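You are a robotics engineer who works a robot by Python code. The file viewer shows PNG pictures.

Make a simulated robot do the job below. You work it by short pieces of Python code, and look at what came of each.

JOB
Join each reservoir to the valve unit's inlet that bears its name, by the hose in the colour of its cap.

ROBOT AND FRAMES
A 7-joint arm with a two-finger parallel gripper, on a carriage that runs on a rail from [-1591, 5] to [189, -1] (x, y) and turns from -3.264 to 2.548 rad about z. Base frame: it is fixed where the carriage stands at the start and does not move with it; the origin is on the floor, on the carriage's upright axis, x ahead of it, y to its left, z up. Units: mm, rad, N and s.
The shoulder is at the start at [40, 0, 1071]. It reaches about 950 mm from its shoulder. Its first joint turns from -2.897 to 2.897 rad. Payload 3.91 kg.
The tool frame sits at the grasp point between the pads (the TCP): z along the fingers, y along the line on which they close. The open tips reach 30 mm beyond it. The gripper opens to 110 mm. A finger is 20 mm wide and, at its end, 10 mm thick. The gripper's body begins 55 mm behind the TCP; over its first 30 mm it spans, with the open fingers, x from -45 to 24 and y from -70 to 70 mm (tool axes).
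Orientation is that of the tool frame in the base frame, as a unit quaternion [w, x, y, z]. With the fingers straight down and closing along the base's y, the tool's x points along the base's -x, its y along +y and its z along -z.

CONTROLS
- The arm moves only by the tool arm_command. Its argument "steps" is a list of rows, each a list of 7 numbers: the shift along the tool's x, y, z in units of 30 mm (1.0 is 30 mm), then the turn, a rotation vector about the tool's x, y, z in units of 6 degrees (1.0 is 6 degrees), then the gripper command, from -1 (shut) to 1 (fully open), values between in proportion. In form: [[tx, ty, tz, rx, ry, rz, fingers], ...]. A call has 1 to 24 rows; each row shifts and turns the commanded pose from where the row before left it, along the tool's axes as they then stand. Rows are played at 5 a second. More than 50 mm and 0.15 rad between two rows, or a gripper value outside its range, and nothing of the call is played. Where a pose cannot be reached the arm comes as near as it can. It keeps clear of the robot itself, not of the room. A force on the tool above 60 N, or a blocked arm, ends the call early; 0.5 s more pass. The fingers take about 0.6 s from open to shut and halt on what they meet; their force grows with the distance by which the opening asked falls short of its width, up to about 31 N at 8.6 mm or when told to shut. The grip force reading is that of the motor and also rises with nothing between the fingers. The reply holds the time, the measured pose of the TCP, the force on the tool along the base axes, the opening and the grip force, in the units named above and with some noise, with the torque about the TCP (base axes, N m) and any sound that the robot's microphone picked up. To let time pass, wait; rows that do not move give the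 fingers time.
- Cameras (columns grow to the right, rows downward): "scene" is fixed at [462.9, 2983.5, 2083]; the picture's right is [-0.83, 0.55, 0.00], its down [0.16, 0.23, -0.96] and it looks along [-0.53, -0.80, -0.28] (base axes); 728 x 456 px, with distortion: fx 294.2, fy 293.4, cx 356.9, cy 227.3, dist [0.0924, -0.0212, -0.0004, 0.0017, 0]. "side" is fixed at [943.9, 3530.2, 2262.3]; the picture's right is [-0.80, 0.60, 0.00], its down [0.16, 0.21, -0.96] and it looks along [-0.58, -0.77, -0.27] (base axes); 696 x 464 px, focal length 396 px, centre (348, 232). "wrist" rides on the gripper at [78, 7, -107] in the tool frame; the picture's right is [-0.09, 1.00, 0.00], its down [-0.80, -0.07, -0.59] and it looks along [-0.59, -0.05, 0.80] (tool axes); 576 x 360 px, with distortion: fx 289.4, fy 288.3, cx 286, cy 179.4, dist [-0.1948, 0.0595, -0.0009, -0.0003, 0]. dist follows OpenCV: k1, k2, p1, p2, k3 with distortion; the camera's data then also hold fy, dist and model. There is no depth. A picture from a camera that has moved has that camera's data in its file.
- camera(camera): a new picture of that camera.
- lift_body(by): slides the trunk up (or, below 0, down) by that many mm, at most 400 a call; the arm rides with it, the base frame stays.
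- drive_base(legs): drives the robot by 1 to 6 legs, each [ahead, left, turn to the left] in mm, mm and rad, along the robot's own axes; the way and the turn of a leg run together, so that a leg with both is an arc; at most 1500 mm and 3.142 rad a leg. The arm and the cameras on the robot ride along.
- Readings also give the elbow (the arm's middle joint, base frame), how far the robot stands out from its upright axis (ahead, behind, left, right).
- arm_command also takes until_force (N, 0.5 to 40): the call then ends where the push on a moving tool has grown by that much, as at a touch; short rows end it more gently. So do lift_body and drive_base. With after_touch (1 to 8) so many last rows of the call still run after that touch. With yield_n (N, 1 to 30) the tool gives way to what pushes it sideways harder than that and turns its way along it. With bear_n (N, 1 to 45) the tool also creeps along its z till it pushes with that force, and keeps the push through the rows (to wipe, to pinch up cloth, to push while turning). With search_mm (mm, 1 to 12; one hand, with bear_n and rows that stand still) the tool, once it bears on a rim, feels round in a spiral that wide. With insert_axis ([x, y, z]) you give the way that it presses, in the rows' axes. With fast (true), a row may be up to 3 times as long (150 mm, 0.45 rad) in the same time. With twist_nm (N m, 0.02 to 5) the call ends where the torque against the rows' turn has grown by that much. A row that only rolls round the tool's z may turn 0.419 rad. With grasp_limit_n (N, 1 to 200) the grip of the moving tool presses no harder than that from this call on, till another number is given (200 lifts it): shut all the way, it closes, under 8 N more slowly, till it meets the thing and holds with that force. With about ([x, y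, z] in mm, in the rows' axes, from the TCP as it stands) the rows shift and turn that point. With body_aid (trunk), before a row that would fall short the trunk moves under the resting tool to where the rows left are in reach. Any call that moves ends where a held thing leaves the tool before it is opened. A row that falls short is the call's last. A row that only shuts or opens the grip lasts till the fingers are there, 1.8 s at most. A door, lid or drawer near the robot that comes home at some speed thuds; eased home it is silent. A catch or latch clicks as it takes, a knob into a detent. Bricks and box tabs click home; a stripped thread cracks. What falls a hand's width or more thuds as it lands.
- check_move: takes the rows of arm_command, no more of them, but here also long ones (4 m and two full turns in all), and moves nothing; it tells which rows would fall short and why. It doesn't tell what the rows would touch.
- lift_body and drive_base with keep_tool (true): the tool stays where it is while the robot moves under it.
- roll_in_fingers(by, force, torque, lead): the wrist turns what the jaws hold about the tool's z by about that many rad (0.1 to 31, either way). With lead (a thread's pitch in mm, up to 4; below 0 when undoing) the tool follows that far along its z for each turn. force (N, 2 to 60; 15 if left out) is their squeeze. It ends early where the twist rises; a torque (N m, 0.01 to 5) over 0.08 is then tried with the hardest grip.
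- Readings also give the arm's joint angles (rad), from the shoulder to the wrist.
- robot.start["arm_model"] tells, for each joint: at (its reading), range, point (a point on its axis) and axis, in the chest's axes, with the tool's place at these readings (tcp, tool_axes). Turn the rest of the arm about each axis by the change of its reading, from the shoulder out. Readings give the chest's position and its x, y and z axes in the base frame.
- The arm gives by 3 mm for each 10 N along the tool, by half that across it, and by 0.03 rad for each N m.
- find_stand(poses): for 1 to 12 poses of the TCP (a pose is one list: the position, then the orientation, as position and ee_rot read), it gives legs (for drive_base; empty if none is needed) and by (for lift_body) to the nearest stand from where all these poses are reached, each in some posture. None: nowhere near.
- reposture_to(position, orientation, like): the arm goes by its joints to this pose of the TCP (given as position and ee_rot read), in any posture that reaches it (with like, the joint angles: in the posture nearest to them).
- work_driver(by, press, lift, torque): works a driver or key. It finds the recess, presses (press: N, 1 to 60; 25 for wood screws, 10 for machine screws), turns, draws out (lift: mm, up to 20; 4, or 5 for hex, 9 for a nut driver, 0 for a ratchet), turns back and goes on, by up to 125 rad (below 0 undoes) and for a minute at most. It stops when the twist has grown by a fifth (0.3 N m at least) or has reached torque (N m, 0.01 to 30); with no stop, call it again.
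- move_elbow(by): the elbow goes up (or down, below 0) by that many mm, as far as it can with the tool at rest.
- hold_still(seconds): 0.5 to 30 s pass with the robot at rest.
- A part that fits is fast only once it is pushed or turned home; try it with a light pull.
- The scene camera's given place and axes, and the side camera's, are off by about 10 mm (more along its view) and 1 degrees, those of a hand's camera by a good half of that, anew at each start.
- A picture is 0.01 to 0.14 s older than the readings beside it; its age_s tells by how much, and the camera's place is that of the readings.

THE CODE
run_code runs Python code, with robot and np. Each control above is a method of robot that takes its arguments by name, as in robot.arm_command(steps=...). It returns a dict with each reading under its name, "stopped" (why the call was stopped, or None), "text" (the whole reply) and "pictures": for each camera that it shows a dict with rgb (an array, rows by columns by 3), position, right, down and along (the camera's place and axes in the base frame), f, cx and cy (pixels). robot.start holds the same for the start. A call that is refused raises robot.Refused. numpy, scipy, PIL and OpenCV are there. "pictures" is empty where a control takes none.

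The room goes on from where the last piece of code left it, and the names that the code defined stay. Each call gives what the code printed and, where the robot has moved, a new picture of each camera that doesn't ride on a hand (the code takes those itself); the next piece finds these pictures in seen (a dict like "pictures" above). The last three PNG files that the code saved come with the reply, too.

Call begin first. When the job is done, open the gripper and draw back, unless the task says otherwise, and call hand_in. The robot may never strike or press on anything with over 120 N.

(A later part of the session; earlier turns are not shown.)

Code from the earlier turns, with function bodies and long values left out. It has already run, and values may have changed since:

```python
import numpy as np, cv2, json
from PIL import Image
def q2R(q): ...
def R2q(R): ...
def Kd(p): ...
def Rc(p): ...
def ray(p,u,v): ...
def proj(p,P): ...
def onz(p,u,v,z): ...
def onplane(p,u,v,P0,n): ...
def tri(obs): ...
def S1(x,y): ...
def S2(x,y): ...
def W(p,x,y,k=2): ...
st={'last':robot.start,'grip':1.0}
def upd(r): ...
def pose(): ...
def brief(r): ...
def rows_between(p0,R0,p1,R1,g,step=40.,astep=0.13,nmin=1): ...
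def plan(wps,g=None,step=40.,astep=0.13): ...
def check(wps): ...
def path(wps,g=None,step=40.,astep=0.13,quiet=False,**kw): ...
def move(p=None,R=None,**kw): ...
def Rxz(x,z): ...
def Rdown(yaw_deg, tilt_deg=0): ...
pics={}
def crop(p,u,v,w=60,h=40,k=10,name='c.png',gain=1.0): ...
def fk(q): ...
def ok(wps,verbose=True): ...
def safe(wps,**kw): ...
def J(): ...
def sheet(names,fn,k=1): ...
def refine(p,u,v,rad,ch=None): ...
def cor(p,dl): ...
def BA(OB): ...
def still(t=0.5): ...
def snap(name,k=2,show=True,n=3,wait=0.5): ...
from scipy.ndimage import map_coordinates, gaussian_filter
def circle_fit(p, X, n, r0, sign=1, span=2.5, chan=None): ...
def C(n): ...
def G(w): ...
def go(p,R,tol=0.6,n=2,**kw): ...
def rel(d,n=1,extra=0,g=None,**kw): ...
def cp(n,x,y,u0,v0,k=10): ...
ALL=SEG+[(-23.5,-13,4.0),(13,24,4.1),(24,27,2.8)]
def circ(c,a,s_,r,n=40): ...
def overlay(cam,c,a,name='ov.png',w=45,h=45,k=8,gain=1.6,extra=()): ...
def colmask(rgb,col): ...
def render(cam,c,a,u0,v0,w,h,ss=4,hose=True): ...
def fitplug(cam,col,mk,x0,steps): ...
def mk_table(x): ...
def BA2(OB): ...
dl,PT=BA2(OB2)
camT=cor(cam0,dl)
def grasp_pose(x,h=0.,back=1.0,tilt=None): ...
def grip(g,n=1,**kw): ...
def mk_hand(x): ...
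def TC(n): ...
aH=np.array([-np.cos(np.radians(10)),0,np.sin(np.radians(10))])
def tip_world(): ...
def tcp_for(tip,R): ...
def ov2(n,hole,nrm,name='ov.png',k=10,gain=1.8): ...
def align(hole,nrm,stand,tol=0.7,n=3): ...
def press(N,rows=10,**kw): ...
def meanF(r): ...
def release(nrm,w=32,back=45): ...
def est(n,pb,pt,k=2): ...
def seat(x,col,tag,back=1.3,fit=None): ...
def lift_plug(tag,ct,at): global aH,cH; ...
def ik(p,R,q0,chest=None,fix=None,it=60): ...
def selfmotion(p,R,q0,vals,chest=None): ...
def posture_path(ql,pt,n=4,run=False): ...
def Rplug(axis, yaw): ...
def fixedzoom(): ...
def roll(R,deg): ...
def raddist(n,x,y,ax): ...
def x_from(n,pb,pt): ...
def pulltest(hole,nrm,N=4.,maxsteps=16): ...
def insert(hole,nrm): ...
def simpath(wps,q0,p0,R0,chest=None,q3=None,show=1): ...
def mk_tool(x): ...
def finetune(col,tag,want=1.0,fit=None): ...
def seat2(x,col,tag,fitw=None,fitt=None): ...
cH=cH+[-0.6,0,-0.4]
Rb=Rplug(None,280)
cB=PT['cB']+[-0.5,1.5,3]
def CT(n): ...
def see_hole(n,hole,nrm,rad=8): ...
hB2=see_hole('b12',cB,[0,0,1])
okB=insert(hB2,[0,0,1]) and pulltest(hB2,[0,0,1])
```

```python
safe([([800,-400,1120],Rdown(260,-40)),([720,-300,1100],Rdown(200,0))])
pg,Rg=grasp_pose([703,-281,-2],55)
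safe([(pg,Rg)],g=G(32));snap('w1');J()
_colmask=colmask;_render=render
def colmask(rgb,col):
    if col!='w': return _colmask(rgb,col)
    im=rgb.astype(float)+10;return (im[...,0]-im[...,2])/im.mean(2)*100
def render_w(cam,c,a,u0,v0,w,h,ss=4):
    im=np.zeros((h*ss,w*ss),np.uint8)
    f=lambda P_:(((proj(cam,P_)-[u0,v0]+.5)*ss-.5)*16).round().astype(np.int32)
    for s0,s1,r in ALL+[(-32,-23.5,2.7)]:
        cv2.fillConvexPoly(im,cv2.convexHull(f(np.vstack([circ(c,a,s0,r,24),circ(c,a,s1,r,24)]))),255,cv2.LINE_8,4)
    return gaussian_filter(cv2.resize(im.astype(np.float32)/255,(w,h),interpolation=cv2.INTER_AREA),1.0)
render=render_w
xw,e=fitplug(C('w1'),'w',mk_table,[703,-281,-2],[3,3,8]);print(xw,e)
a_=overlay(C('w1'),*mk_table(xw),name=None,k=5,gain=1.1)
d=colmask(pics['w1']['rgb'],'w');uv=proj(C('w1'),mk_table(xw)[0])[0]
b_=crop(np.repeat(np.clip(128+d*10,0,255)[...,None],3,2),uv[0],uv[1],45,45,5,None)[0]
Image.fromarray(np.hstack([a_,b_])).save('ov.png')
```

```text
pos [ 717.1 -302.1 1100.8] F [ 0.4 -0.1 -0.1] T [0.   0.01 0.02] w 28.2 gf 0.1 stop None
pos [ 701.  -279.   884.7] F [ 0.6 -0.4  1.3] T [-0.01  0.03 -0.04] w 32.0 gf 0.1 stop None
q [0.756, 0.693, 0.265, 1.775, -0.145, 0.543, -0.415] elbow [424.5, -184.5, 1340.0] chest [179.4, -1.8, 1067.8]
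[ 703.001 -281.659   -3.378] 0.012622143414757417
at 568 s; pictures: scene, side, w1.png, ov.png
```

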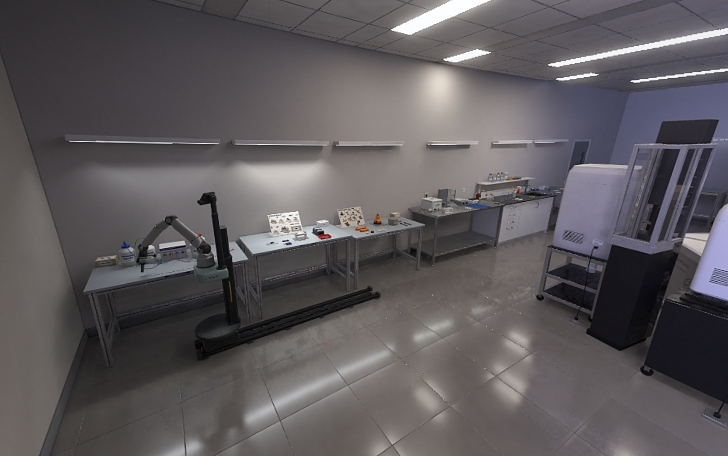

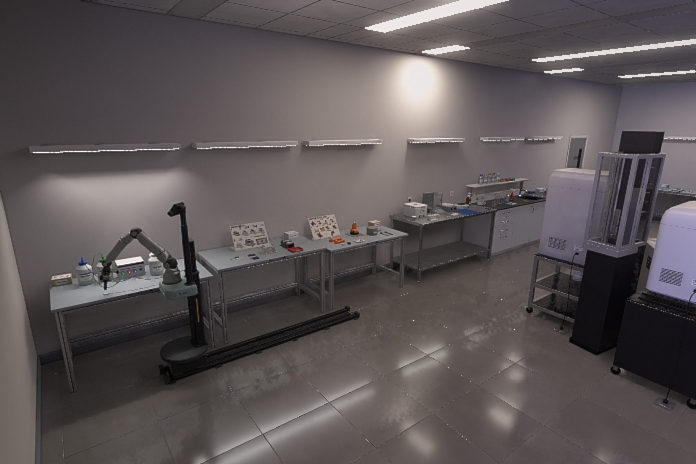

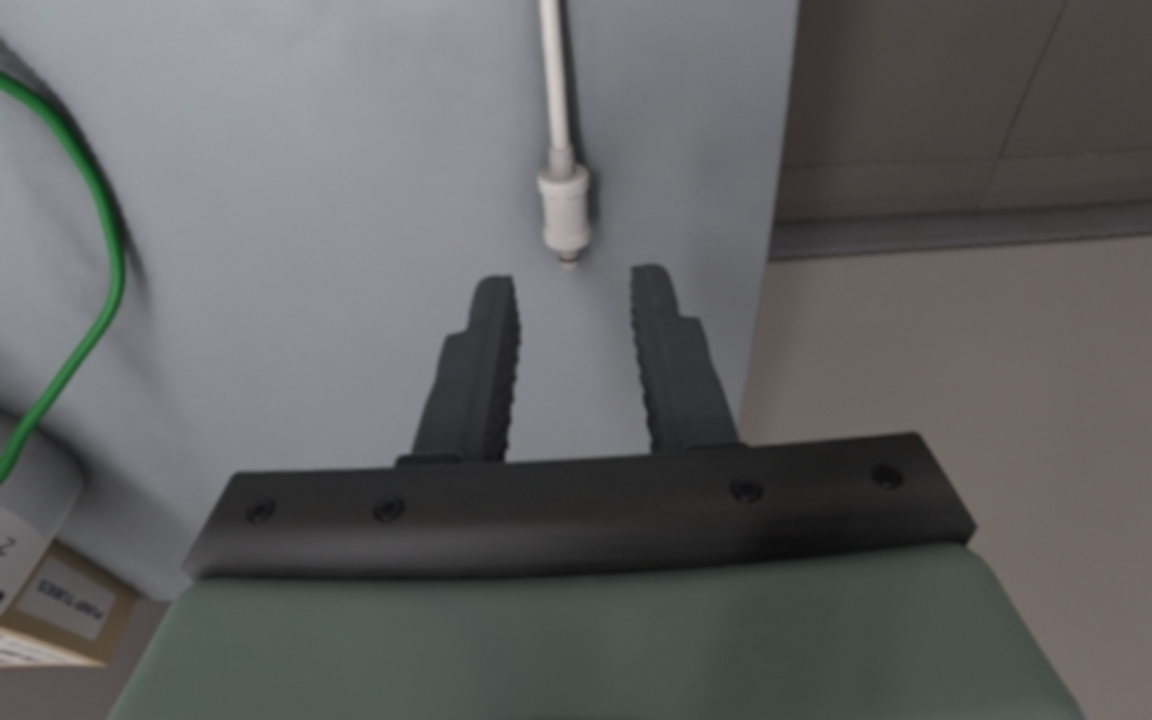

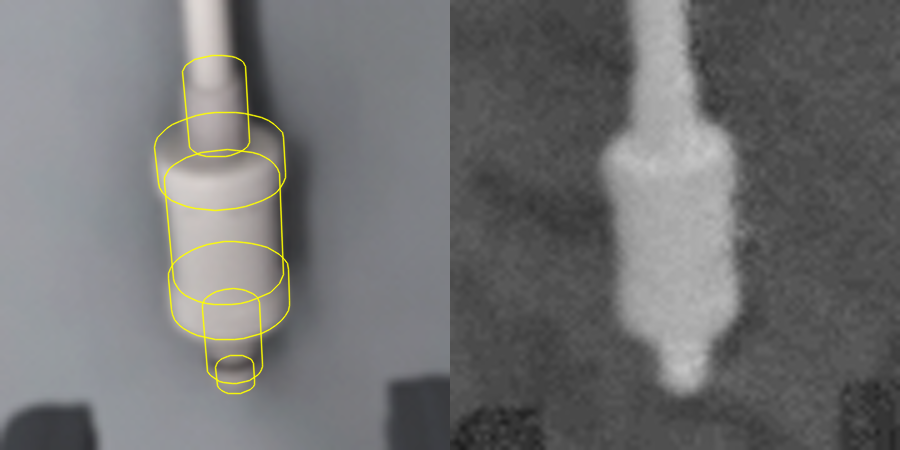

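```python
ct,at=seat2(xw,'w','w2');J()
```

```text
hover fit [ 701.274 -280.911   -3.399] 0.012
pos [ 698.9 -281.2  831.4] F [0.7 0.9 3.3] T [-0.06  0.02 -0.02] w 32.0 gf 0.1 stop None
   > mean force: [-0.07, 0.29, 1.82]
in tool [ 0.008  0.312 -0.032] [-0.008 -0.273 22.603] [-0.985 -0.     0.171] 0.025 F [-0.29  0.05  2.33]
q [0.74, 0.794, 0.241, 1.777, -0.187, 0.445, -0.361] elbow [445.6, -196.1, 1307.1] chest [179.3, -1.7, 1067.9]
at 574 s; pictures: scene, side, ov.png
```

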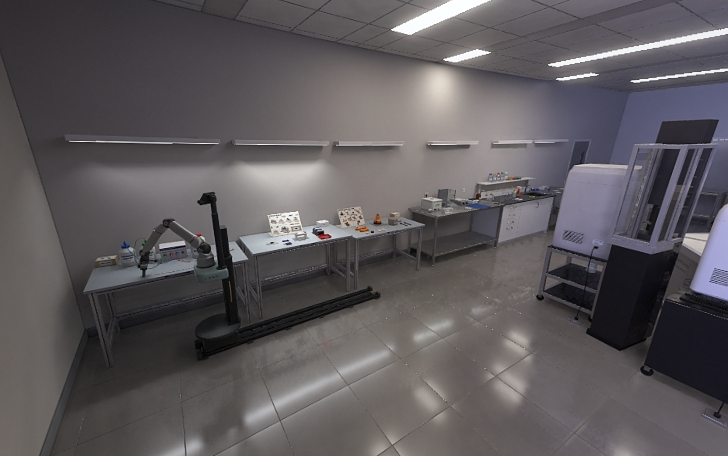

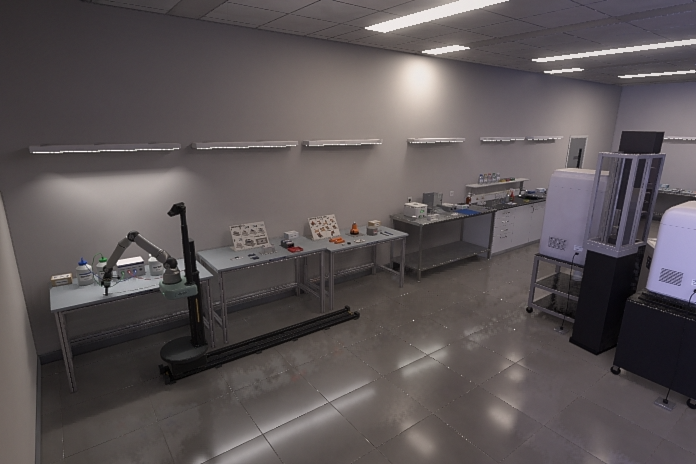

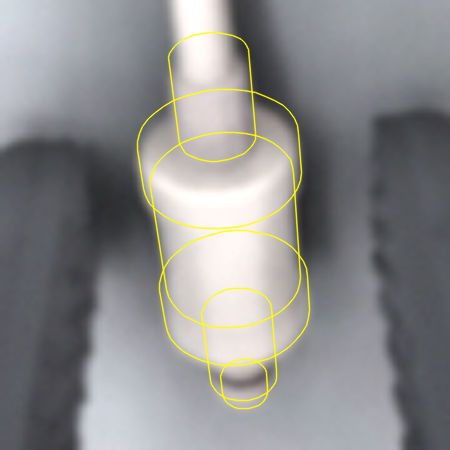

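```python
lift_plug('w2',ct,at)
cH=cH+[-0.8,0,-0.6]
Ri=Rdown(90,np.degrees(np.arcsin(aH[2])))
safe([([680,-310,990],Rdown(170,15)),([540,-380,1080],Rdown(140,15)),([400,-450,1040],Rdown(105,12))],step=20,astep=0.07);snap('w3',show=False)
r=safe([([378,-490,960],Ri),(tcp_for(PT['iW']+[3,32,15],Ri),Ri)],step=10,astep=0.06,until_force=4)
go(tcp_for(PT['iW']+[1,14,0],Ri),Ri,step=6,until_force=4,n=1);J();brief(still())
snap('w4');print('tip-hole',tip_world()-PT['iW']);ov2('w4',PT['iW'],[0,1,0],k=7,gain=1.4)
```

```text
pos [ 696.9 -281.6  832.2] F [-1.2 -2.5  4.9] T [-0.12  0.06  0.01] w 14.5 gf 31.0 stop None
   > mean force: [-0.62, -1.76, 5.08]
pos [ 697.4 -279.4  863. ] F [-0.1  0.5  0.1] T [ 0.02 -0.01 -0.03] w 14.5 gf 31.0 stop None
   > mean force: [0.42, 0.27, -0.34]
crop origin 249 126
pos [ 401.8 -449.8 1042.1] F [ 0.4  0.1 -0.2] T [-0.04  0.    0.02] w 14.5 gf 31.3 stop None
pos [ 373.  -529.6  907.7] F [-0.5 -0.1 -0.3] T [ 0.    0.02 -0.03] w 14.5 gf 31.6 stop None
q [1.201, 0.679, -0.098, 1.745, 0.023, 0.559, 0.278] elbow [312.5, -251.7, 1340.2] chest [178.8, -0.7, 1068.5]
pos [ 373.2 -545.1  892.3] F [ 0.4  0.7 -0.2] T [-0.05 -0.01  0.  ] w 14.5 gf 30.4 stop None
   > mean force: [0.24, -0.3, -0.11]
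tip-hole [ 2.741 13.89   0.002]
crop origin 249 128
at 595 s; pictures: scene, side, w4.png, ov.png
```

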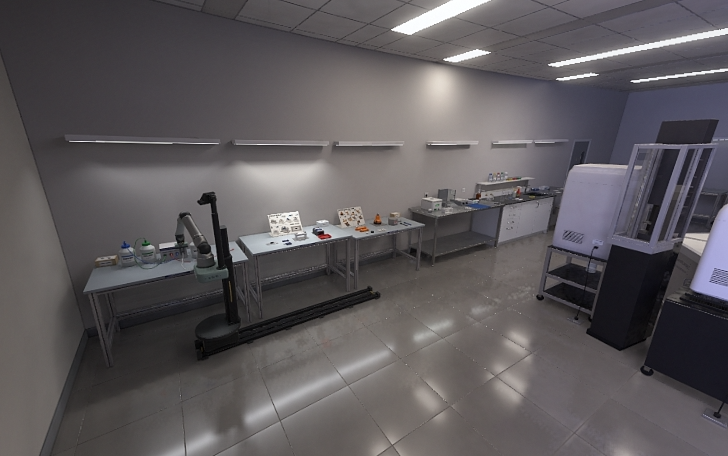

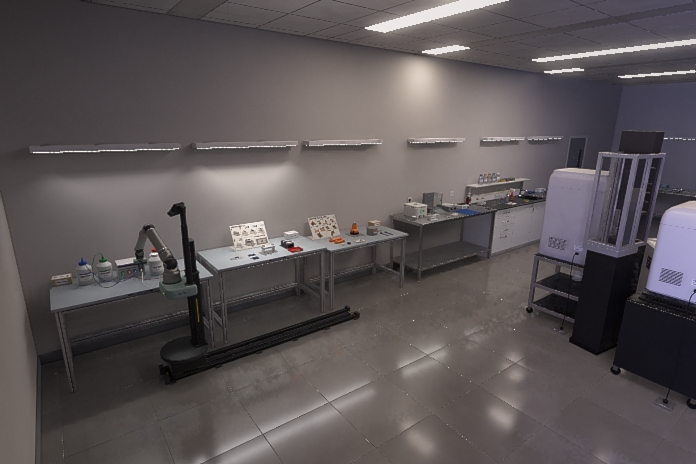

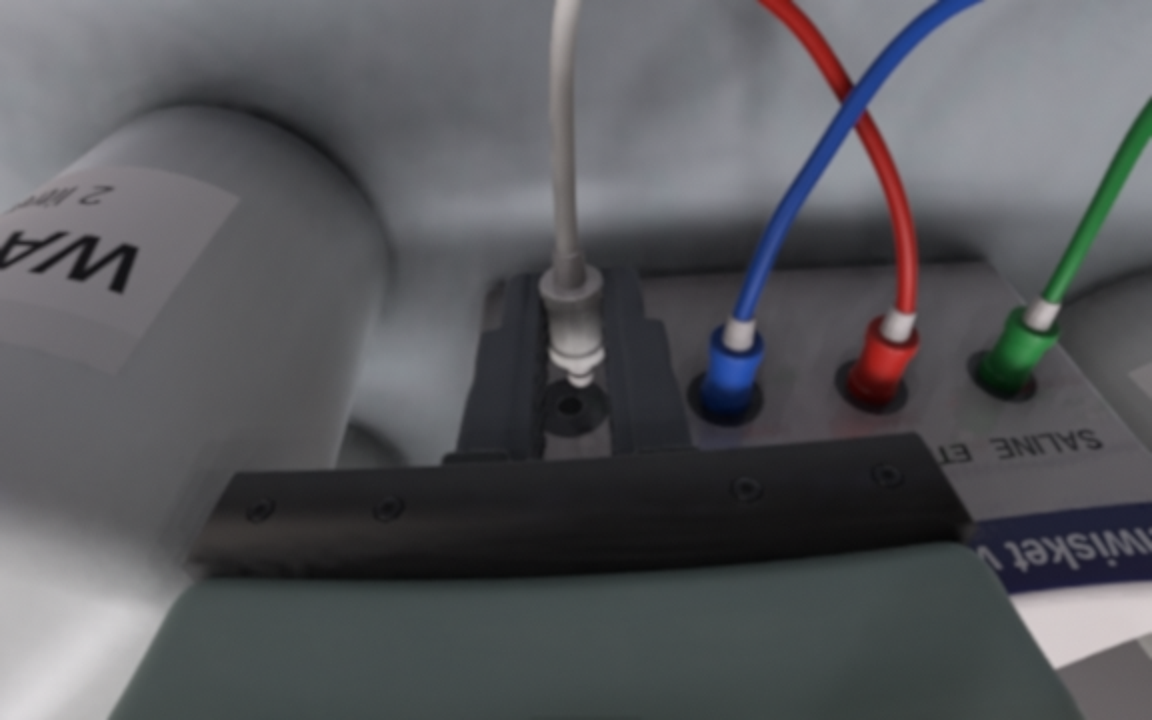

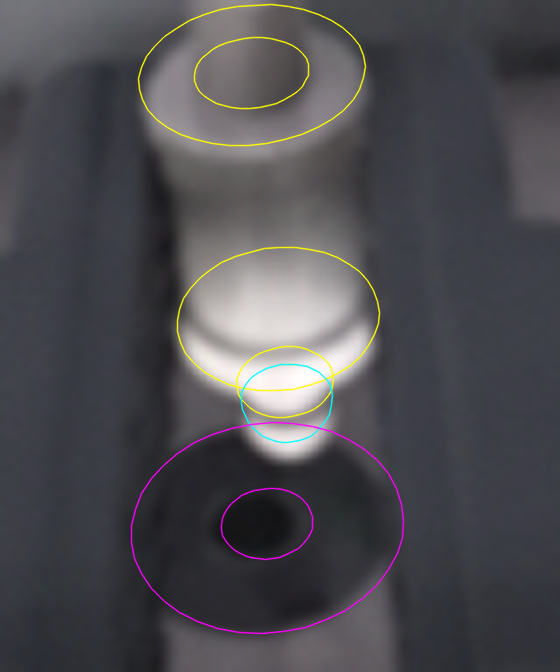

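```python
cH=cH+[-1.0,0,-0.6]
hW=see_hole('w4',PT['iW'],[0,1,0],7)
okW=insert(hW,[0,1,0]) and pulltest(hW,[0,1,0]);print(okW)
snap('w5');ov2('w5',hW,[0,1,0],k=5,gain=1.4)
```

```text
px 284.9 202.6 hole seen - expected [-1.545  0.    -0.417]
tip-hole [0.589 3.603 0.178]
pos [ 369.6 -562.1  892.8] F [ 0.9 -0.5  2.4] T [-0.05  0.01  0.05] w 14.4 gf 30.6 stop stopped in row 9: the force on the tool changed by as much as was asked; the commanded pose now lies on the row's line, as far along as the tool got
touch: tip-hole [ 0.532 -3.56   1.672]
pos [ 370.3 -572.7  893.6] F [2.3 1.6 0.6] T [-0.02 -0.01  0.05] w 14.4 gf 30.9 stop stopped in row 10: it sank and bears again, or is held from two sides; the commanded pose is now the measured one
   > mean force: [0.88, 6.69, 2.7]
   > heard: snap
   > stopped in row 10: it sank and bears again, or is held from two sides; the commanded pose is now the measured one
search: tip-hole [  0.463 -13.262   0.624]
pos [ 370.1 -573.1  893.6] F [-0.5 16.2  2.9] T [-0.25 -0.04  0.19] w 14.4 gf 31.1 stop None
   > mean force: [-0.93, 13.43, 3.03]
press: tip-hole [  0.602 -13.703   0.667]
pull (force, depth): [(16.1, -13.8), (10.5, -13.8), (6.5, -13.9), (0.4, -13.9), (-3.0, -13.8), (-4.7, -13.9)]
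True
crop origin 249 130
at 614 s; pictures: scene, side, w5.png, ov.png
```

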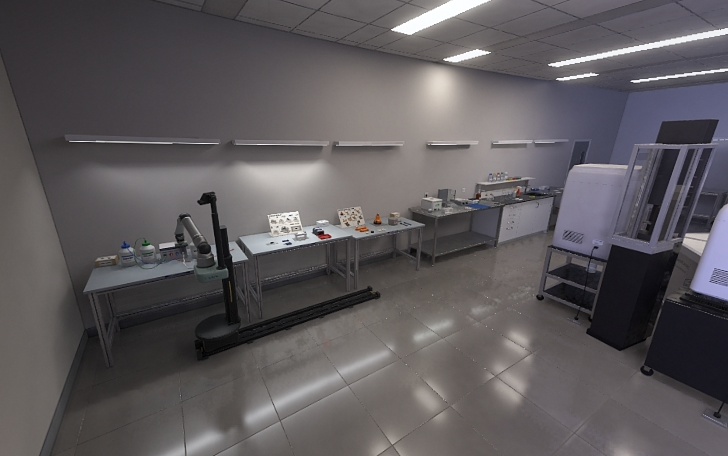

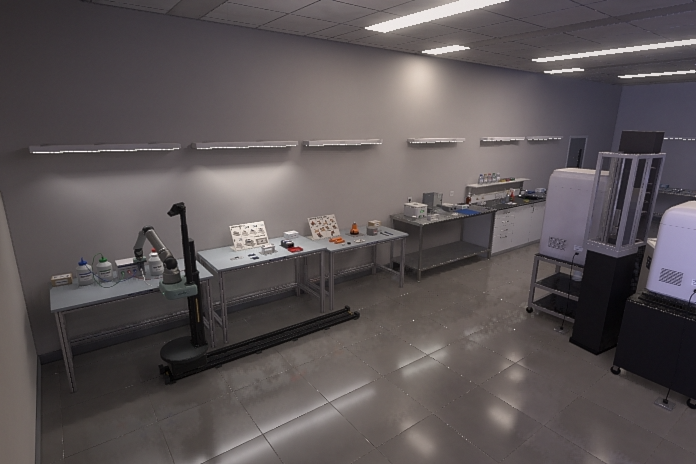

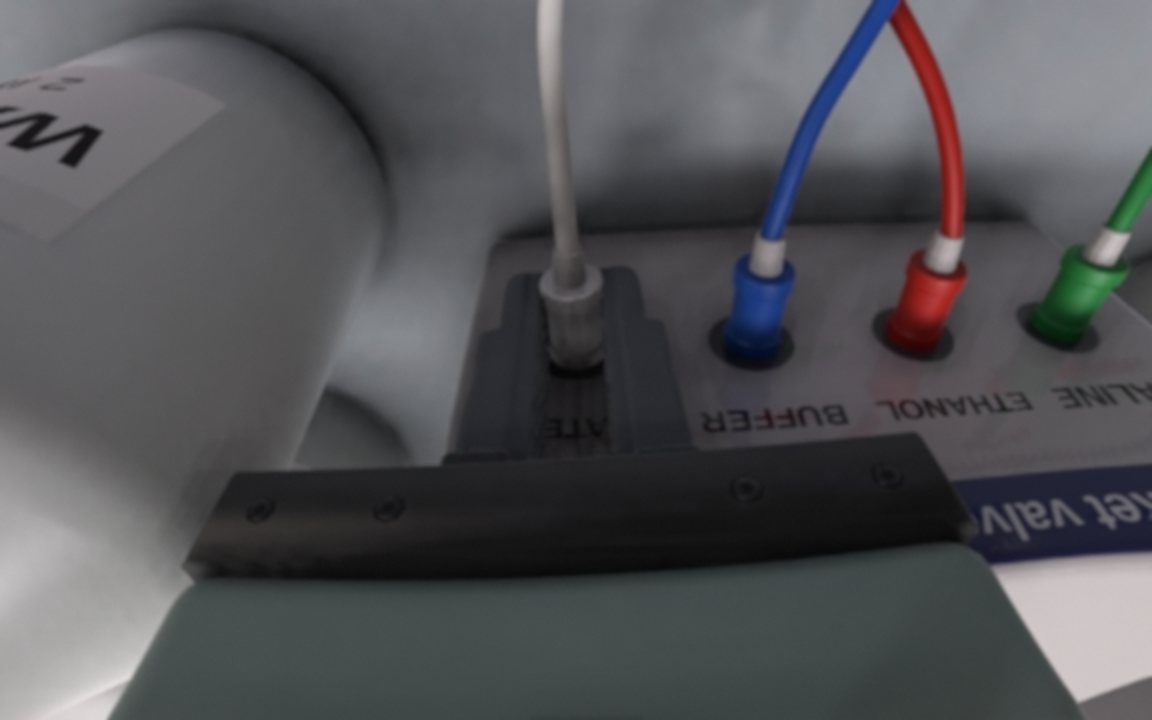

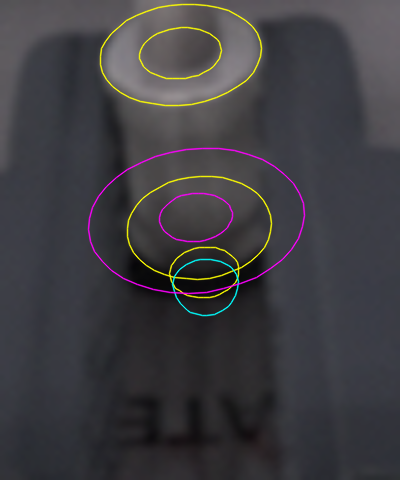

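```python
release([0,1,0],w=28)
safe([([385,-520,1000],Rdown(90,10)),([370,-400,1130],Rdown(90,0))])
safe([([220,-330,1200],Rdown(90,-8))],g=1);snap('w6')
safe([([60,-470,1150],Rdown(90,-8))]);snap('w7');J()
```

```text
pos [ 370.1 -573.1  893.3] F [-0.1  0.3  0.3] T [-0.01  0.01 -0.02] w 28.6 gf 0.1 stop None
   > mean force: [-0.48, -0.11, 0.25]
pos [ 371.3 -561.7  937.6] F [-0.5 -0.6 -0.1] T [-0.02 -0.02 -0.01] w 28.6 gf 0.1 stop None
pos [ 370.3 -396.7 1129.4] F [ 0.7 -0.2 -0.3] T [ 0.03 -0.01  0.  ] w 28.6 gf 0.1 stop None
pos [ 219.7 -332.7 1201.2] F [-0.5  0.4 -0.5] T [ 0.    0.05 -0.01] w 109.5 gf 0.0 stop None
pos [  56.8 -468.6 1148.3] F [-0.2 -0.8 -0.1] T [-0.02 -0.02 -0.01] w 109.5 gf 0.1 stop None
q [1.55, 0.377, -0.449, 1.496, 0.101, 1.435, -0.431] elbow [206.3, -172.3, 1409.7] chest [179.4, 0.1, 1069.1]
at 625 s; pictures: scene, side, w6.png, w7.png
```

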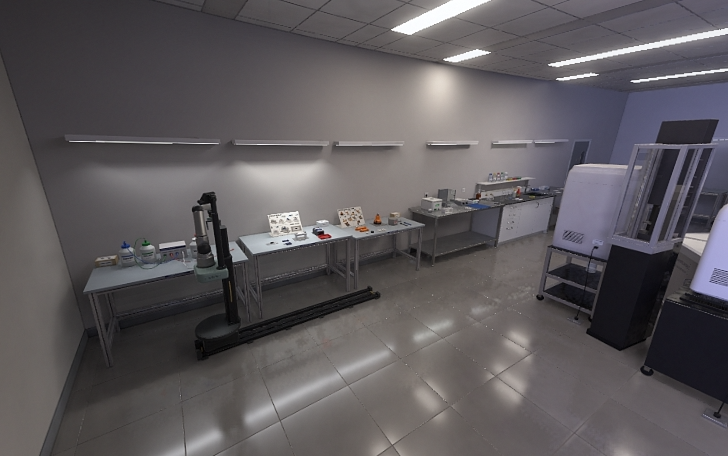

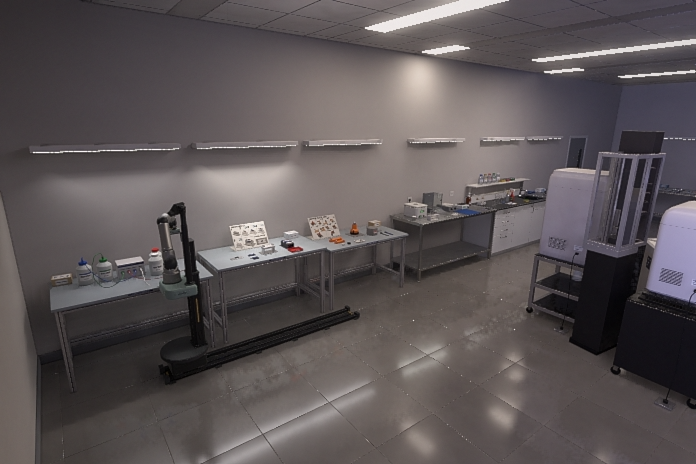

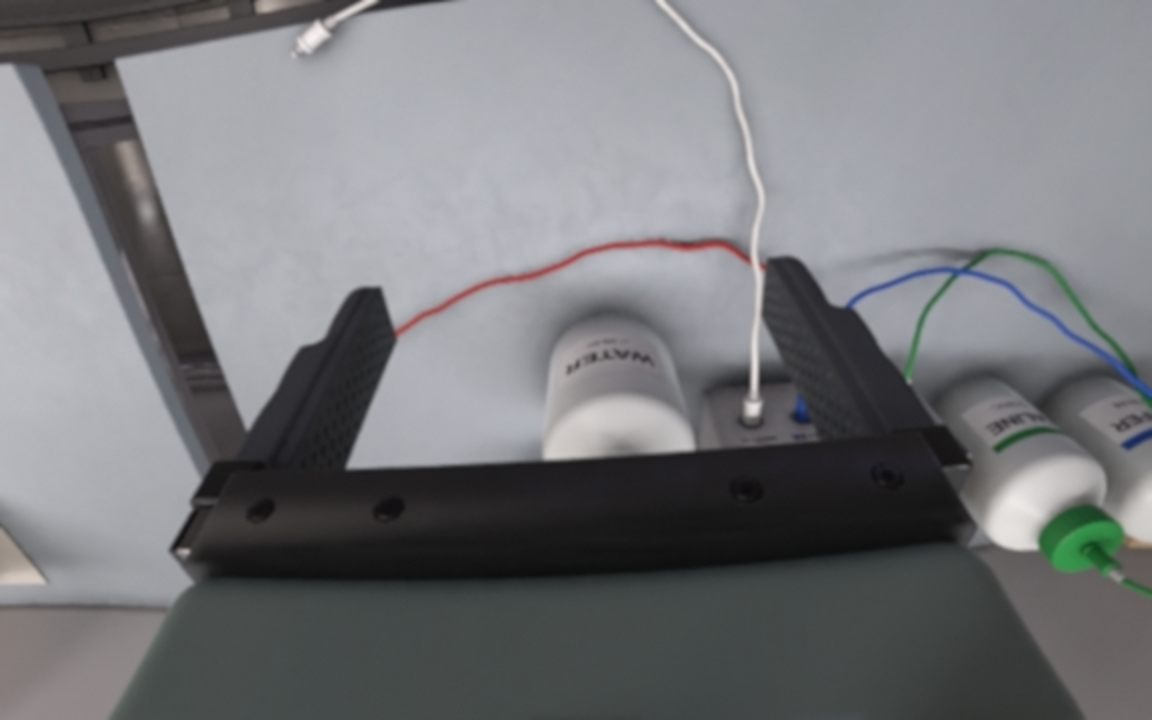

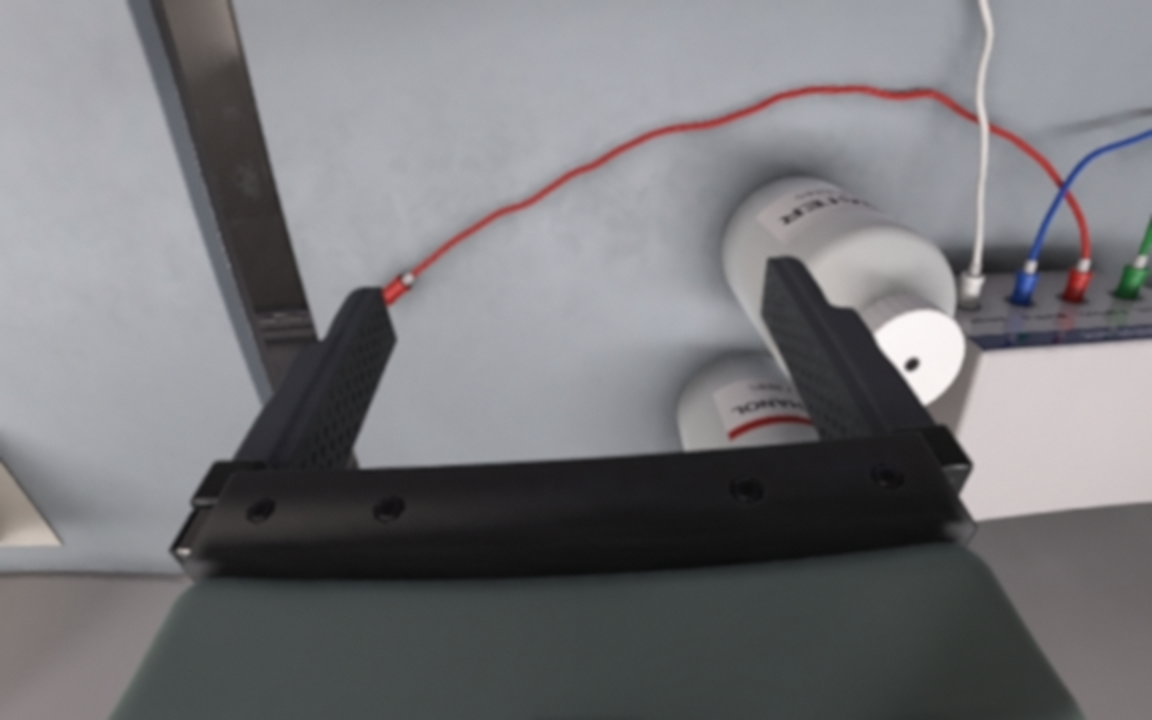

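```python
xw=x_from('w6',(333,22),(293,55));print(xw)
pg,Rg=grasp_pose(xw,0);q,e=ik(pg,Rg,[2.3,0.5,0,2.4,0,0.3,0.6],fix=2);print(q.round(2),e,fk(q)[2][3]+st['last']['chest position'])
safe([([40,-300,1100],Rdown(70,-10))]);snap('w8');J()
```

```text
[   4.344 -214.27  -153.457]
[ 2.31  0.47  0.    2.61  0.55 -0.12 -0.18] 3.475202193974605e-06 [  80.955 -151.948 1390.83 ]
pos [  44.1 -300.1 1099.4] F [ 0.1 -0.9 -0.6] T [0. 0. 0.] w 109.5 gf 0.0 stop None
q [1.525, 0.045, -0.576, 2.051, -0.005, 1.23, -0.18] elbow [198.3, -50.5, 1445.8] chest [179.7, 0.0, 1069.5]
at 627 s; pictures: scene, side, w8.png
```

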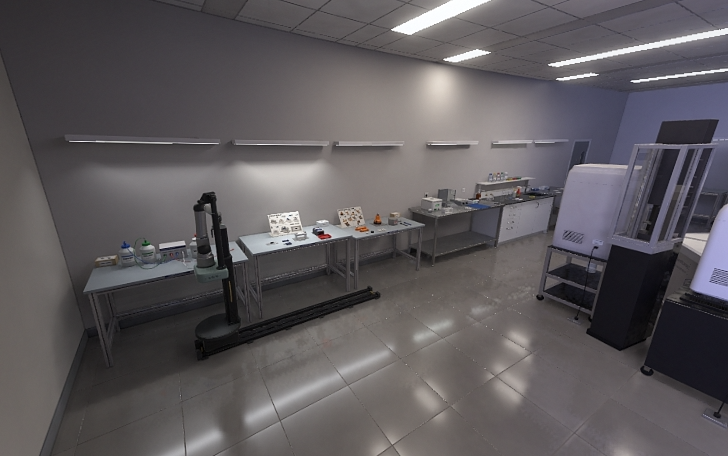

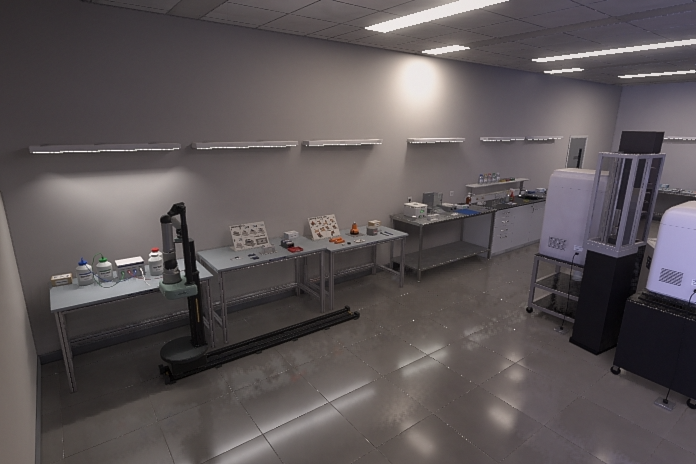

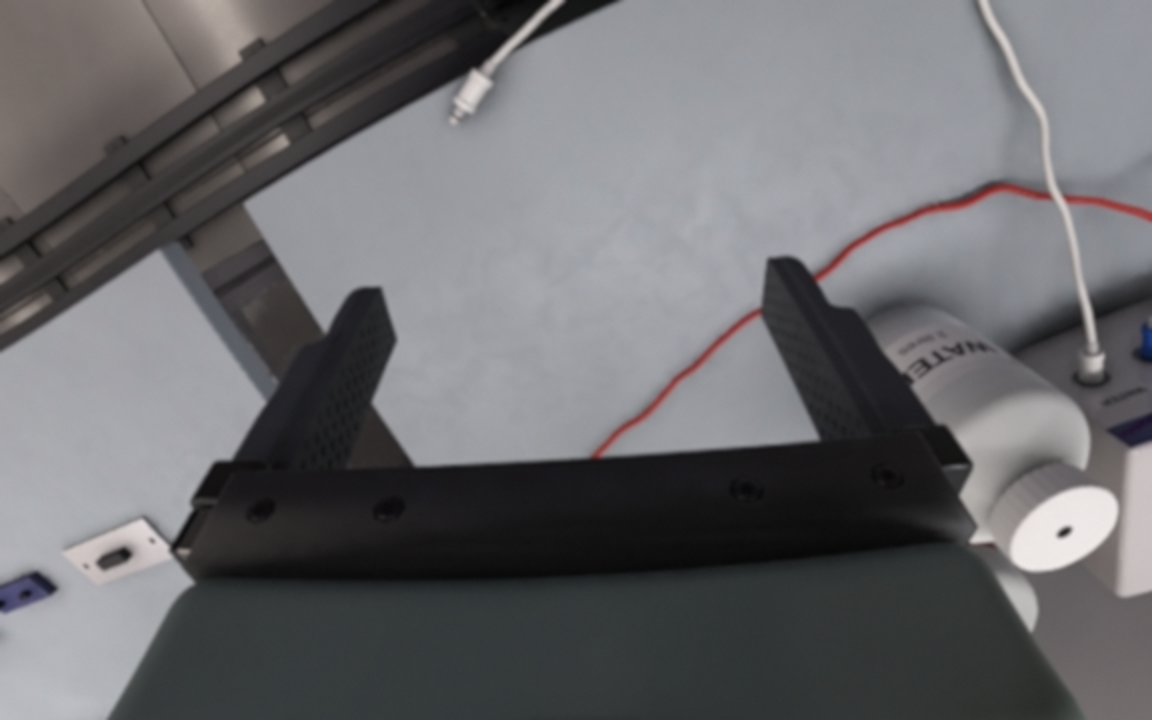

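```python
safe([([130,-260,1090],Rdown(75,-38))]);snap('w9');J()
for dz in (0,35,70):
  for dx in (0,9):
    ch=np.array(st['last']['chest position'])+[dx,0,dz]
    pg,Rg=grasp_pose(xw,0);q,e=ik(pg,Rg,[2.3,0.5,0,2.4,0,0.3,0.6],chest=ch,fix=2);print(dz,dx,q.round(2))
print(st['last']['trunk travel left (down, up)'])
```

```text
pos [ 130.  -261.5 1091.1] F [-0.1 -0.1 -0.1] T [ 0.02 -0.02 -0.01] w 109.5 gf 0.0 stop None
q [1.419, 0.155, -0.499, 2.077, 0.01, 1.583, -0.108] elbow [211.7, -95.3, 1439.1] chest [179.7, 0.0, 1069.5]
0 0 [ 2.31  0.47  0.    2.61  0.54 -0.12 -0.18]
0 9 [ 2.33  0.48  0.    2.59  0.57 -0.11 -0.23]
35 0 [ 2.31  0.61  0.    2.59  0.28 -0.23  0.09]
35 9 [ 2.33  0.61  0.    2.57  0.28 -0.21  0.06]
70 0 [ 2.31  0.74  0.    2.56  0.2  -0.32  0.18]
70 9 [ 2.33  0.74  0.    2.54  0.19 -0.31  0.15]
[-513.0, 77.0]
at 629 s; pictures: scene, side, w9.png
```

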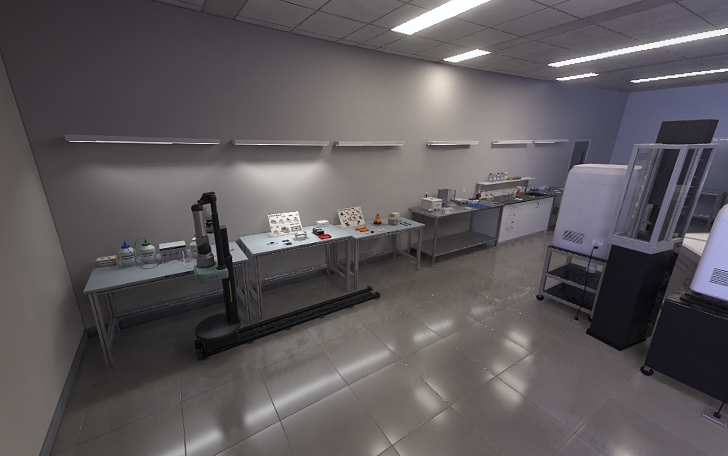

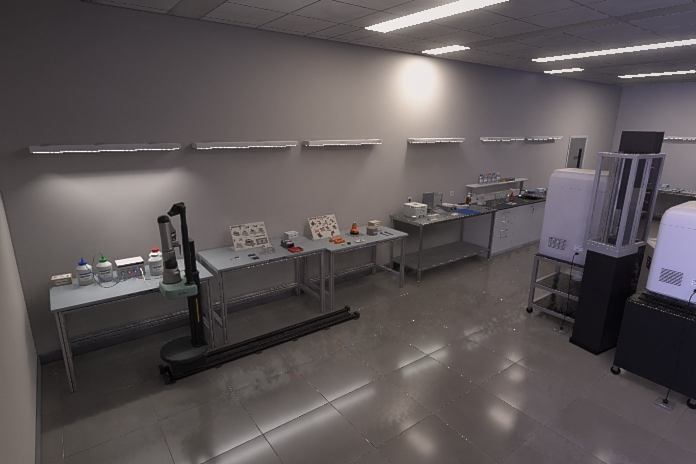

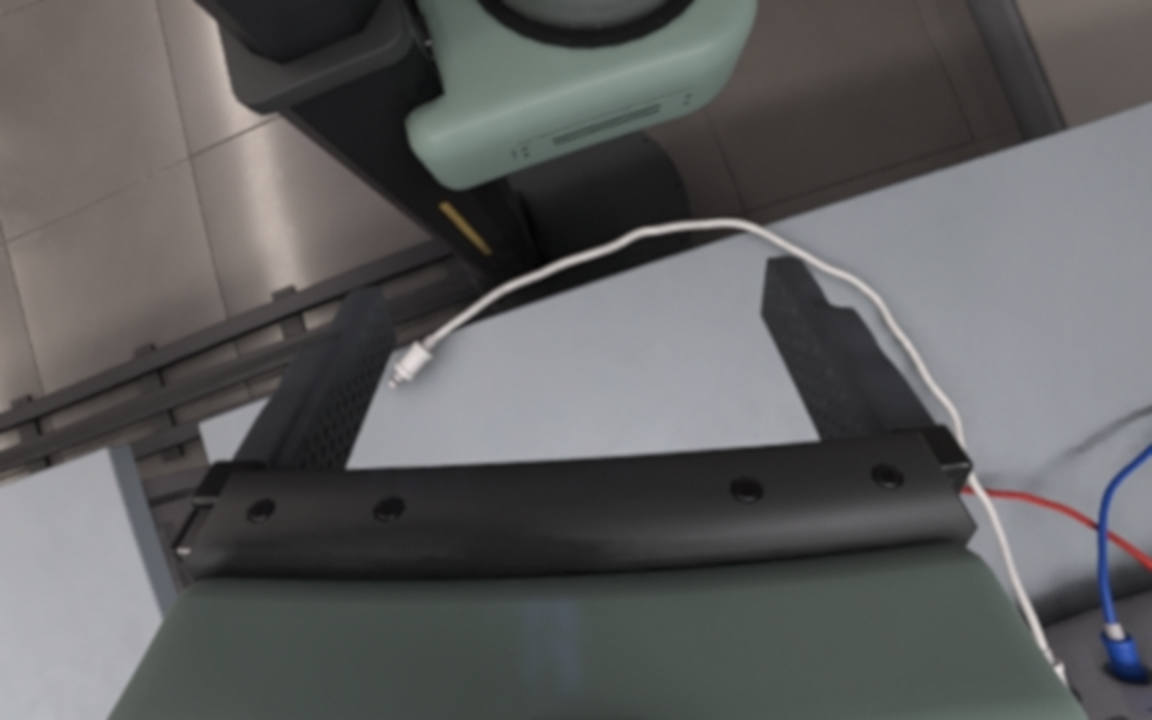

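```python
safe([([260,-340,1150],Rdown(60,0))],g=G(32))
r=upd(robot.drive_base(legs=[[-470,0,0]]));brief(r);J()
pg,Rg=grasp_pose(xw,55)
safe([([-40,-260,1050],Rdown(30,10)),(pg,Rg)]);J();snap('w10')
xw,e=fitplug(C('w10'),'w',mk_table,xw,[3,3,8]);print(xw,e);overlay(C('w10'),*mk_table(xw),k=5,gain=1.1);
```

```text
pos [ 257.6 -340.2 1151.2] F [-0.4 -0.4  0. ] T [-0.02 -0.01  0.01] w 31.6 gf 0.0 stop None
pos [-219.4 -339.9 1151.3] F [0.  0.4 0.5] T [ 0.03 -0.02  0.04] w 31.6 gf 0.2 stop None
q [1.171, -0.126, -0.264, 2.059, -0.031, 1.203, 0.674] elbow [-266.5, 8.9, 1447.5] chest [-293.4, 2.3, 1069.6]
pos [   9.  -209.8  888.9] F [-0.4 -0.4  0.5] T [ 0.02  0.02 -0.04] w 31.6 gf 0.0 stop None
q [0.721, 0.386, 0.169, 2.354, -0.424, 0.538, 2.485] elbow [-116.6, -113.1, 1406.3] chest [-292.7, 0.8, 1069.7]
[   3.548 -214.44  -152.718] 0.026839659276383588
at 636 s; pictures: scene, side, w10.png, ov.png
```

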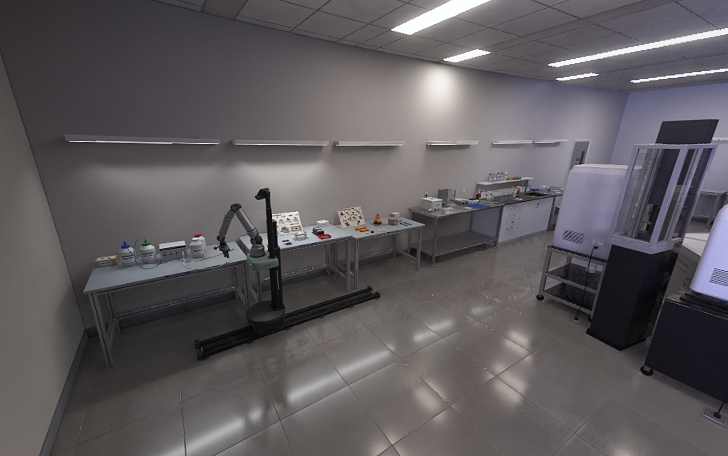

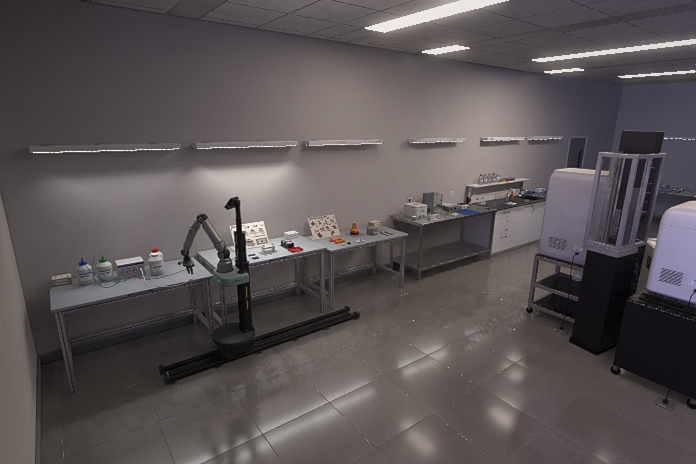

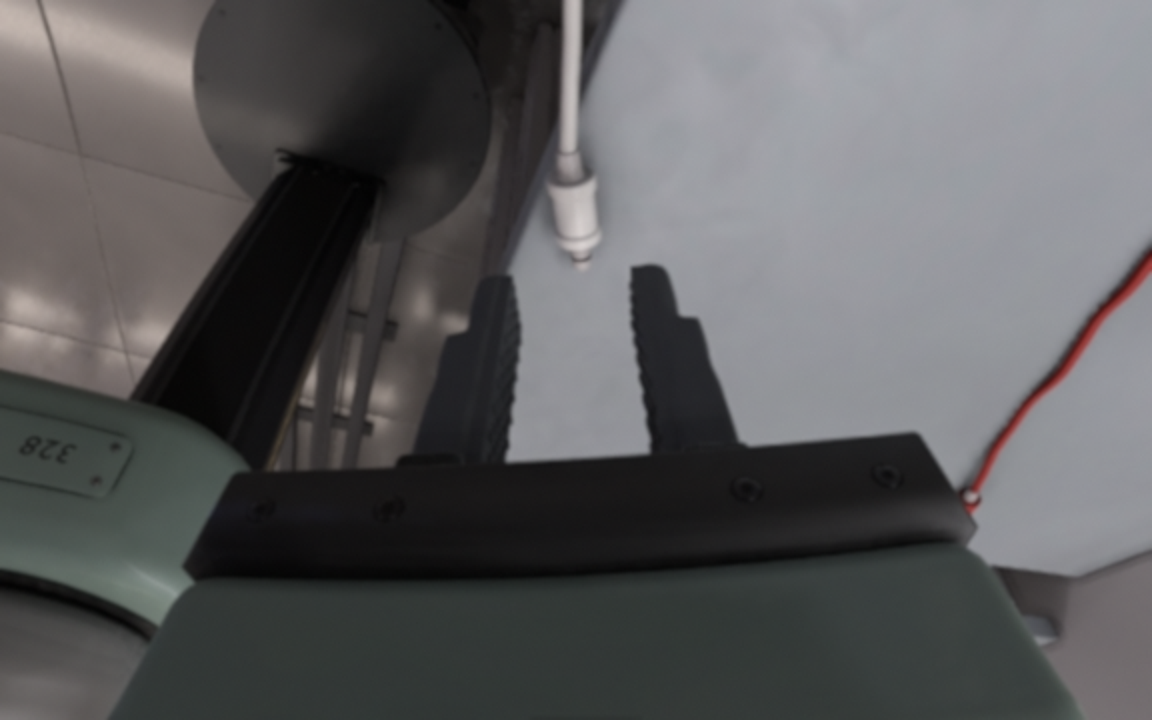

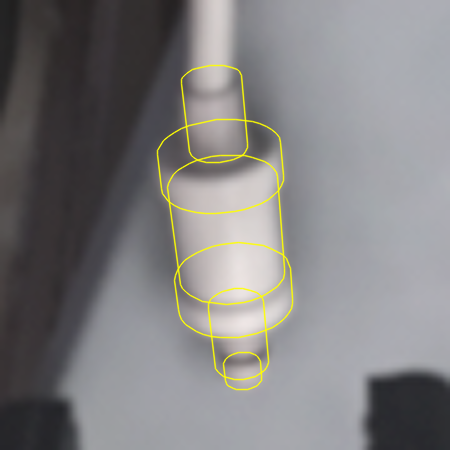

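```python
go(*grasp_pose(xw,20,0.0,tilt=3),n=1);snap('w11',show=False)
xw,e=fitplug(CT('w11'),'w',mk_table,xw,[2,2,5]);print(xw,e)
pg,Rg=grasp_pose(xw,0,0.0,tilt=3);pg=pg+Rg[:,1]*2.5
path([(pg+[0,0,3],Rg)],step=5,until_force=3);still()
r=grip(st['grip'],9,bear_n=2);brief(r)
snap('w12',show=False);x,e=fitplug(TC('w12'),'w',mk_tool,[0,-2,0],[1.5,1.5,3]);ct,at=mk_tool(x);print(x,ct,at,e)
overlay(TC('w12'),ct,at,k=6,gain=1.1,w=60);
```

```text
[   5.448 -213.589 -152.079] 0.02747242995414732
pos [   6.7 -215.   837.6] F [-0.5 -0.8 -0.4] T [ 0.03  0.   -0.01] w 31.6 gf 0.1 stop None
pos [   6.7 -216.   831. ] F [0.2 0.8 0.9] T [0.01 0.   0.01] w 31.6 gf 0.1 stop None
   > mean force: [-0.06, 0.14, 0.03]
[-1.561  2.579  1.043] [ 1.559 -2.624 21.46 ] [-0.998 -0.018  0.054] 0.03524502649918693
at 643 s; pictures: scene, side, ov.png
```

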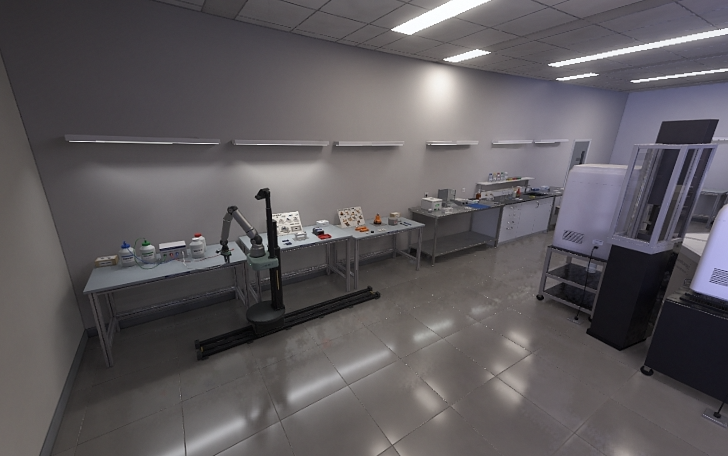

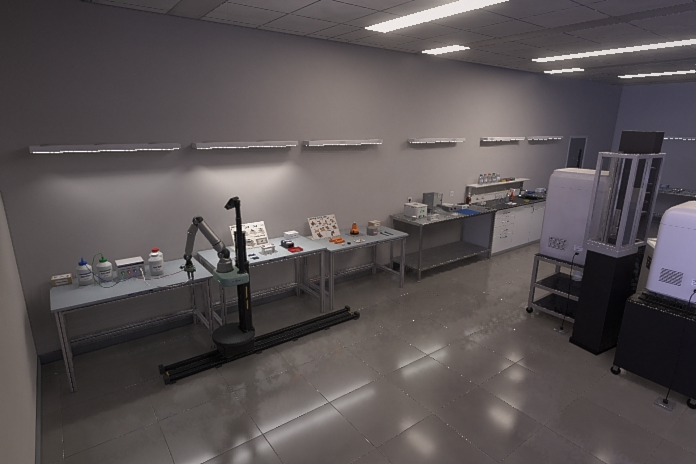

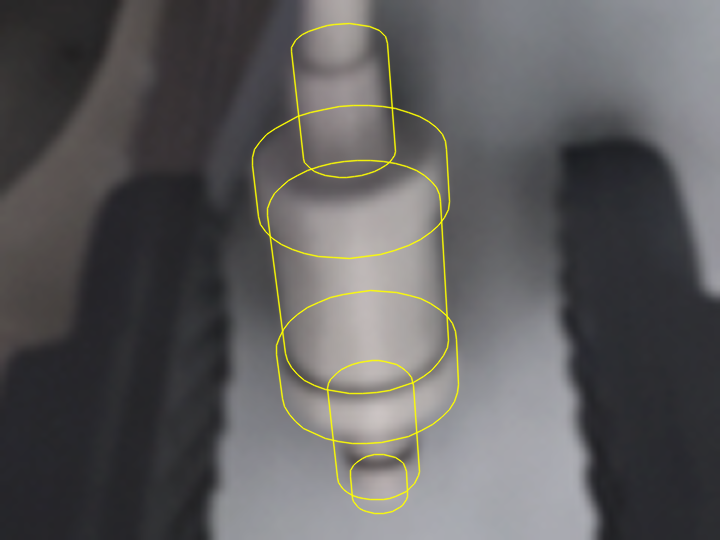

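```python
r=grip(-1,4);r=still();brief(r);assert 13<r['grip_width']<17
rel([0,-3,8],4);r=rel([0,-10,20],4);brief(r);assert r['grip_width']>13
safe([([-20,-300,880],Rdown(28,3)),([-100,-385,870],Rdown(25,3)),([-125,-400,842],Rdown(22,3))],step=15,astep=0.06);snap('w13',show=False)
r=path([([-130,-402,826],None)],step=2,until_force=3)
grip(G(32),3);still();rel([0,0,60],4);snap('w14',show=False)
safe([([0,-400,1150],Rdown(70,-5))]);snap('w15',show=False);J()
sheet(['w13','w14','w15'],'sh.png')
```

```text
pos [   6.7 -216.   831.1] F [ 0.6 -0.3 -0.9] T [-0.03  0.01  0.  ] w 14.8 gf 30.6 stop None
   > mean force: [-0.03, -0.43, 0.23]
pos [   7.1 -229.1  859.9] F [0.4 0.1 0.1] T [-0.03 -0.05 -0.02] w 14.8 gf 30.8 stop None
pos [-124.8 -401.6  841.5] F [-0.2 -0.4 -0.1] T [ 0.   -0.01 -0.01] w 14.8 gf 31.1 stop None
pos [-126.6 -400.9  832. ] F [-0.2 -0.1  0.6] T [ 0.01 -0.02  0.  ] w 14.8 gf 30.7 stop stopped in row 7: the force on the tool changed by as much as was asked; the commanded pose now lies on the row's line, as far along as the tool got
pos [   2.5 -398.1 1152.5] F [ 0.2 -0.1  0.5] T [ 0.03 -0.03 -0.01] w 31.7 gf 0.1 stop None
q [1.475, 0.283, 0.569, 1.628, -0.082, 1.319, 1.011] elbow [-222.0, -131.3, 1424.9] chest [-292.4, 0.7, 1070.0]
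at 658 s; pictures: scene, side, sh.png
```

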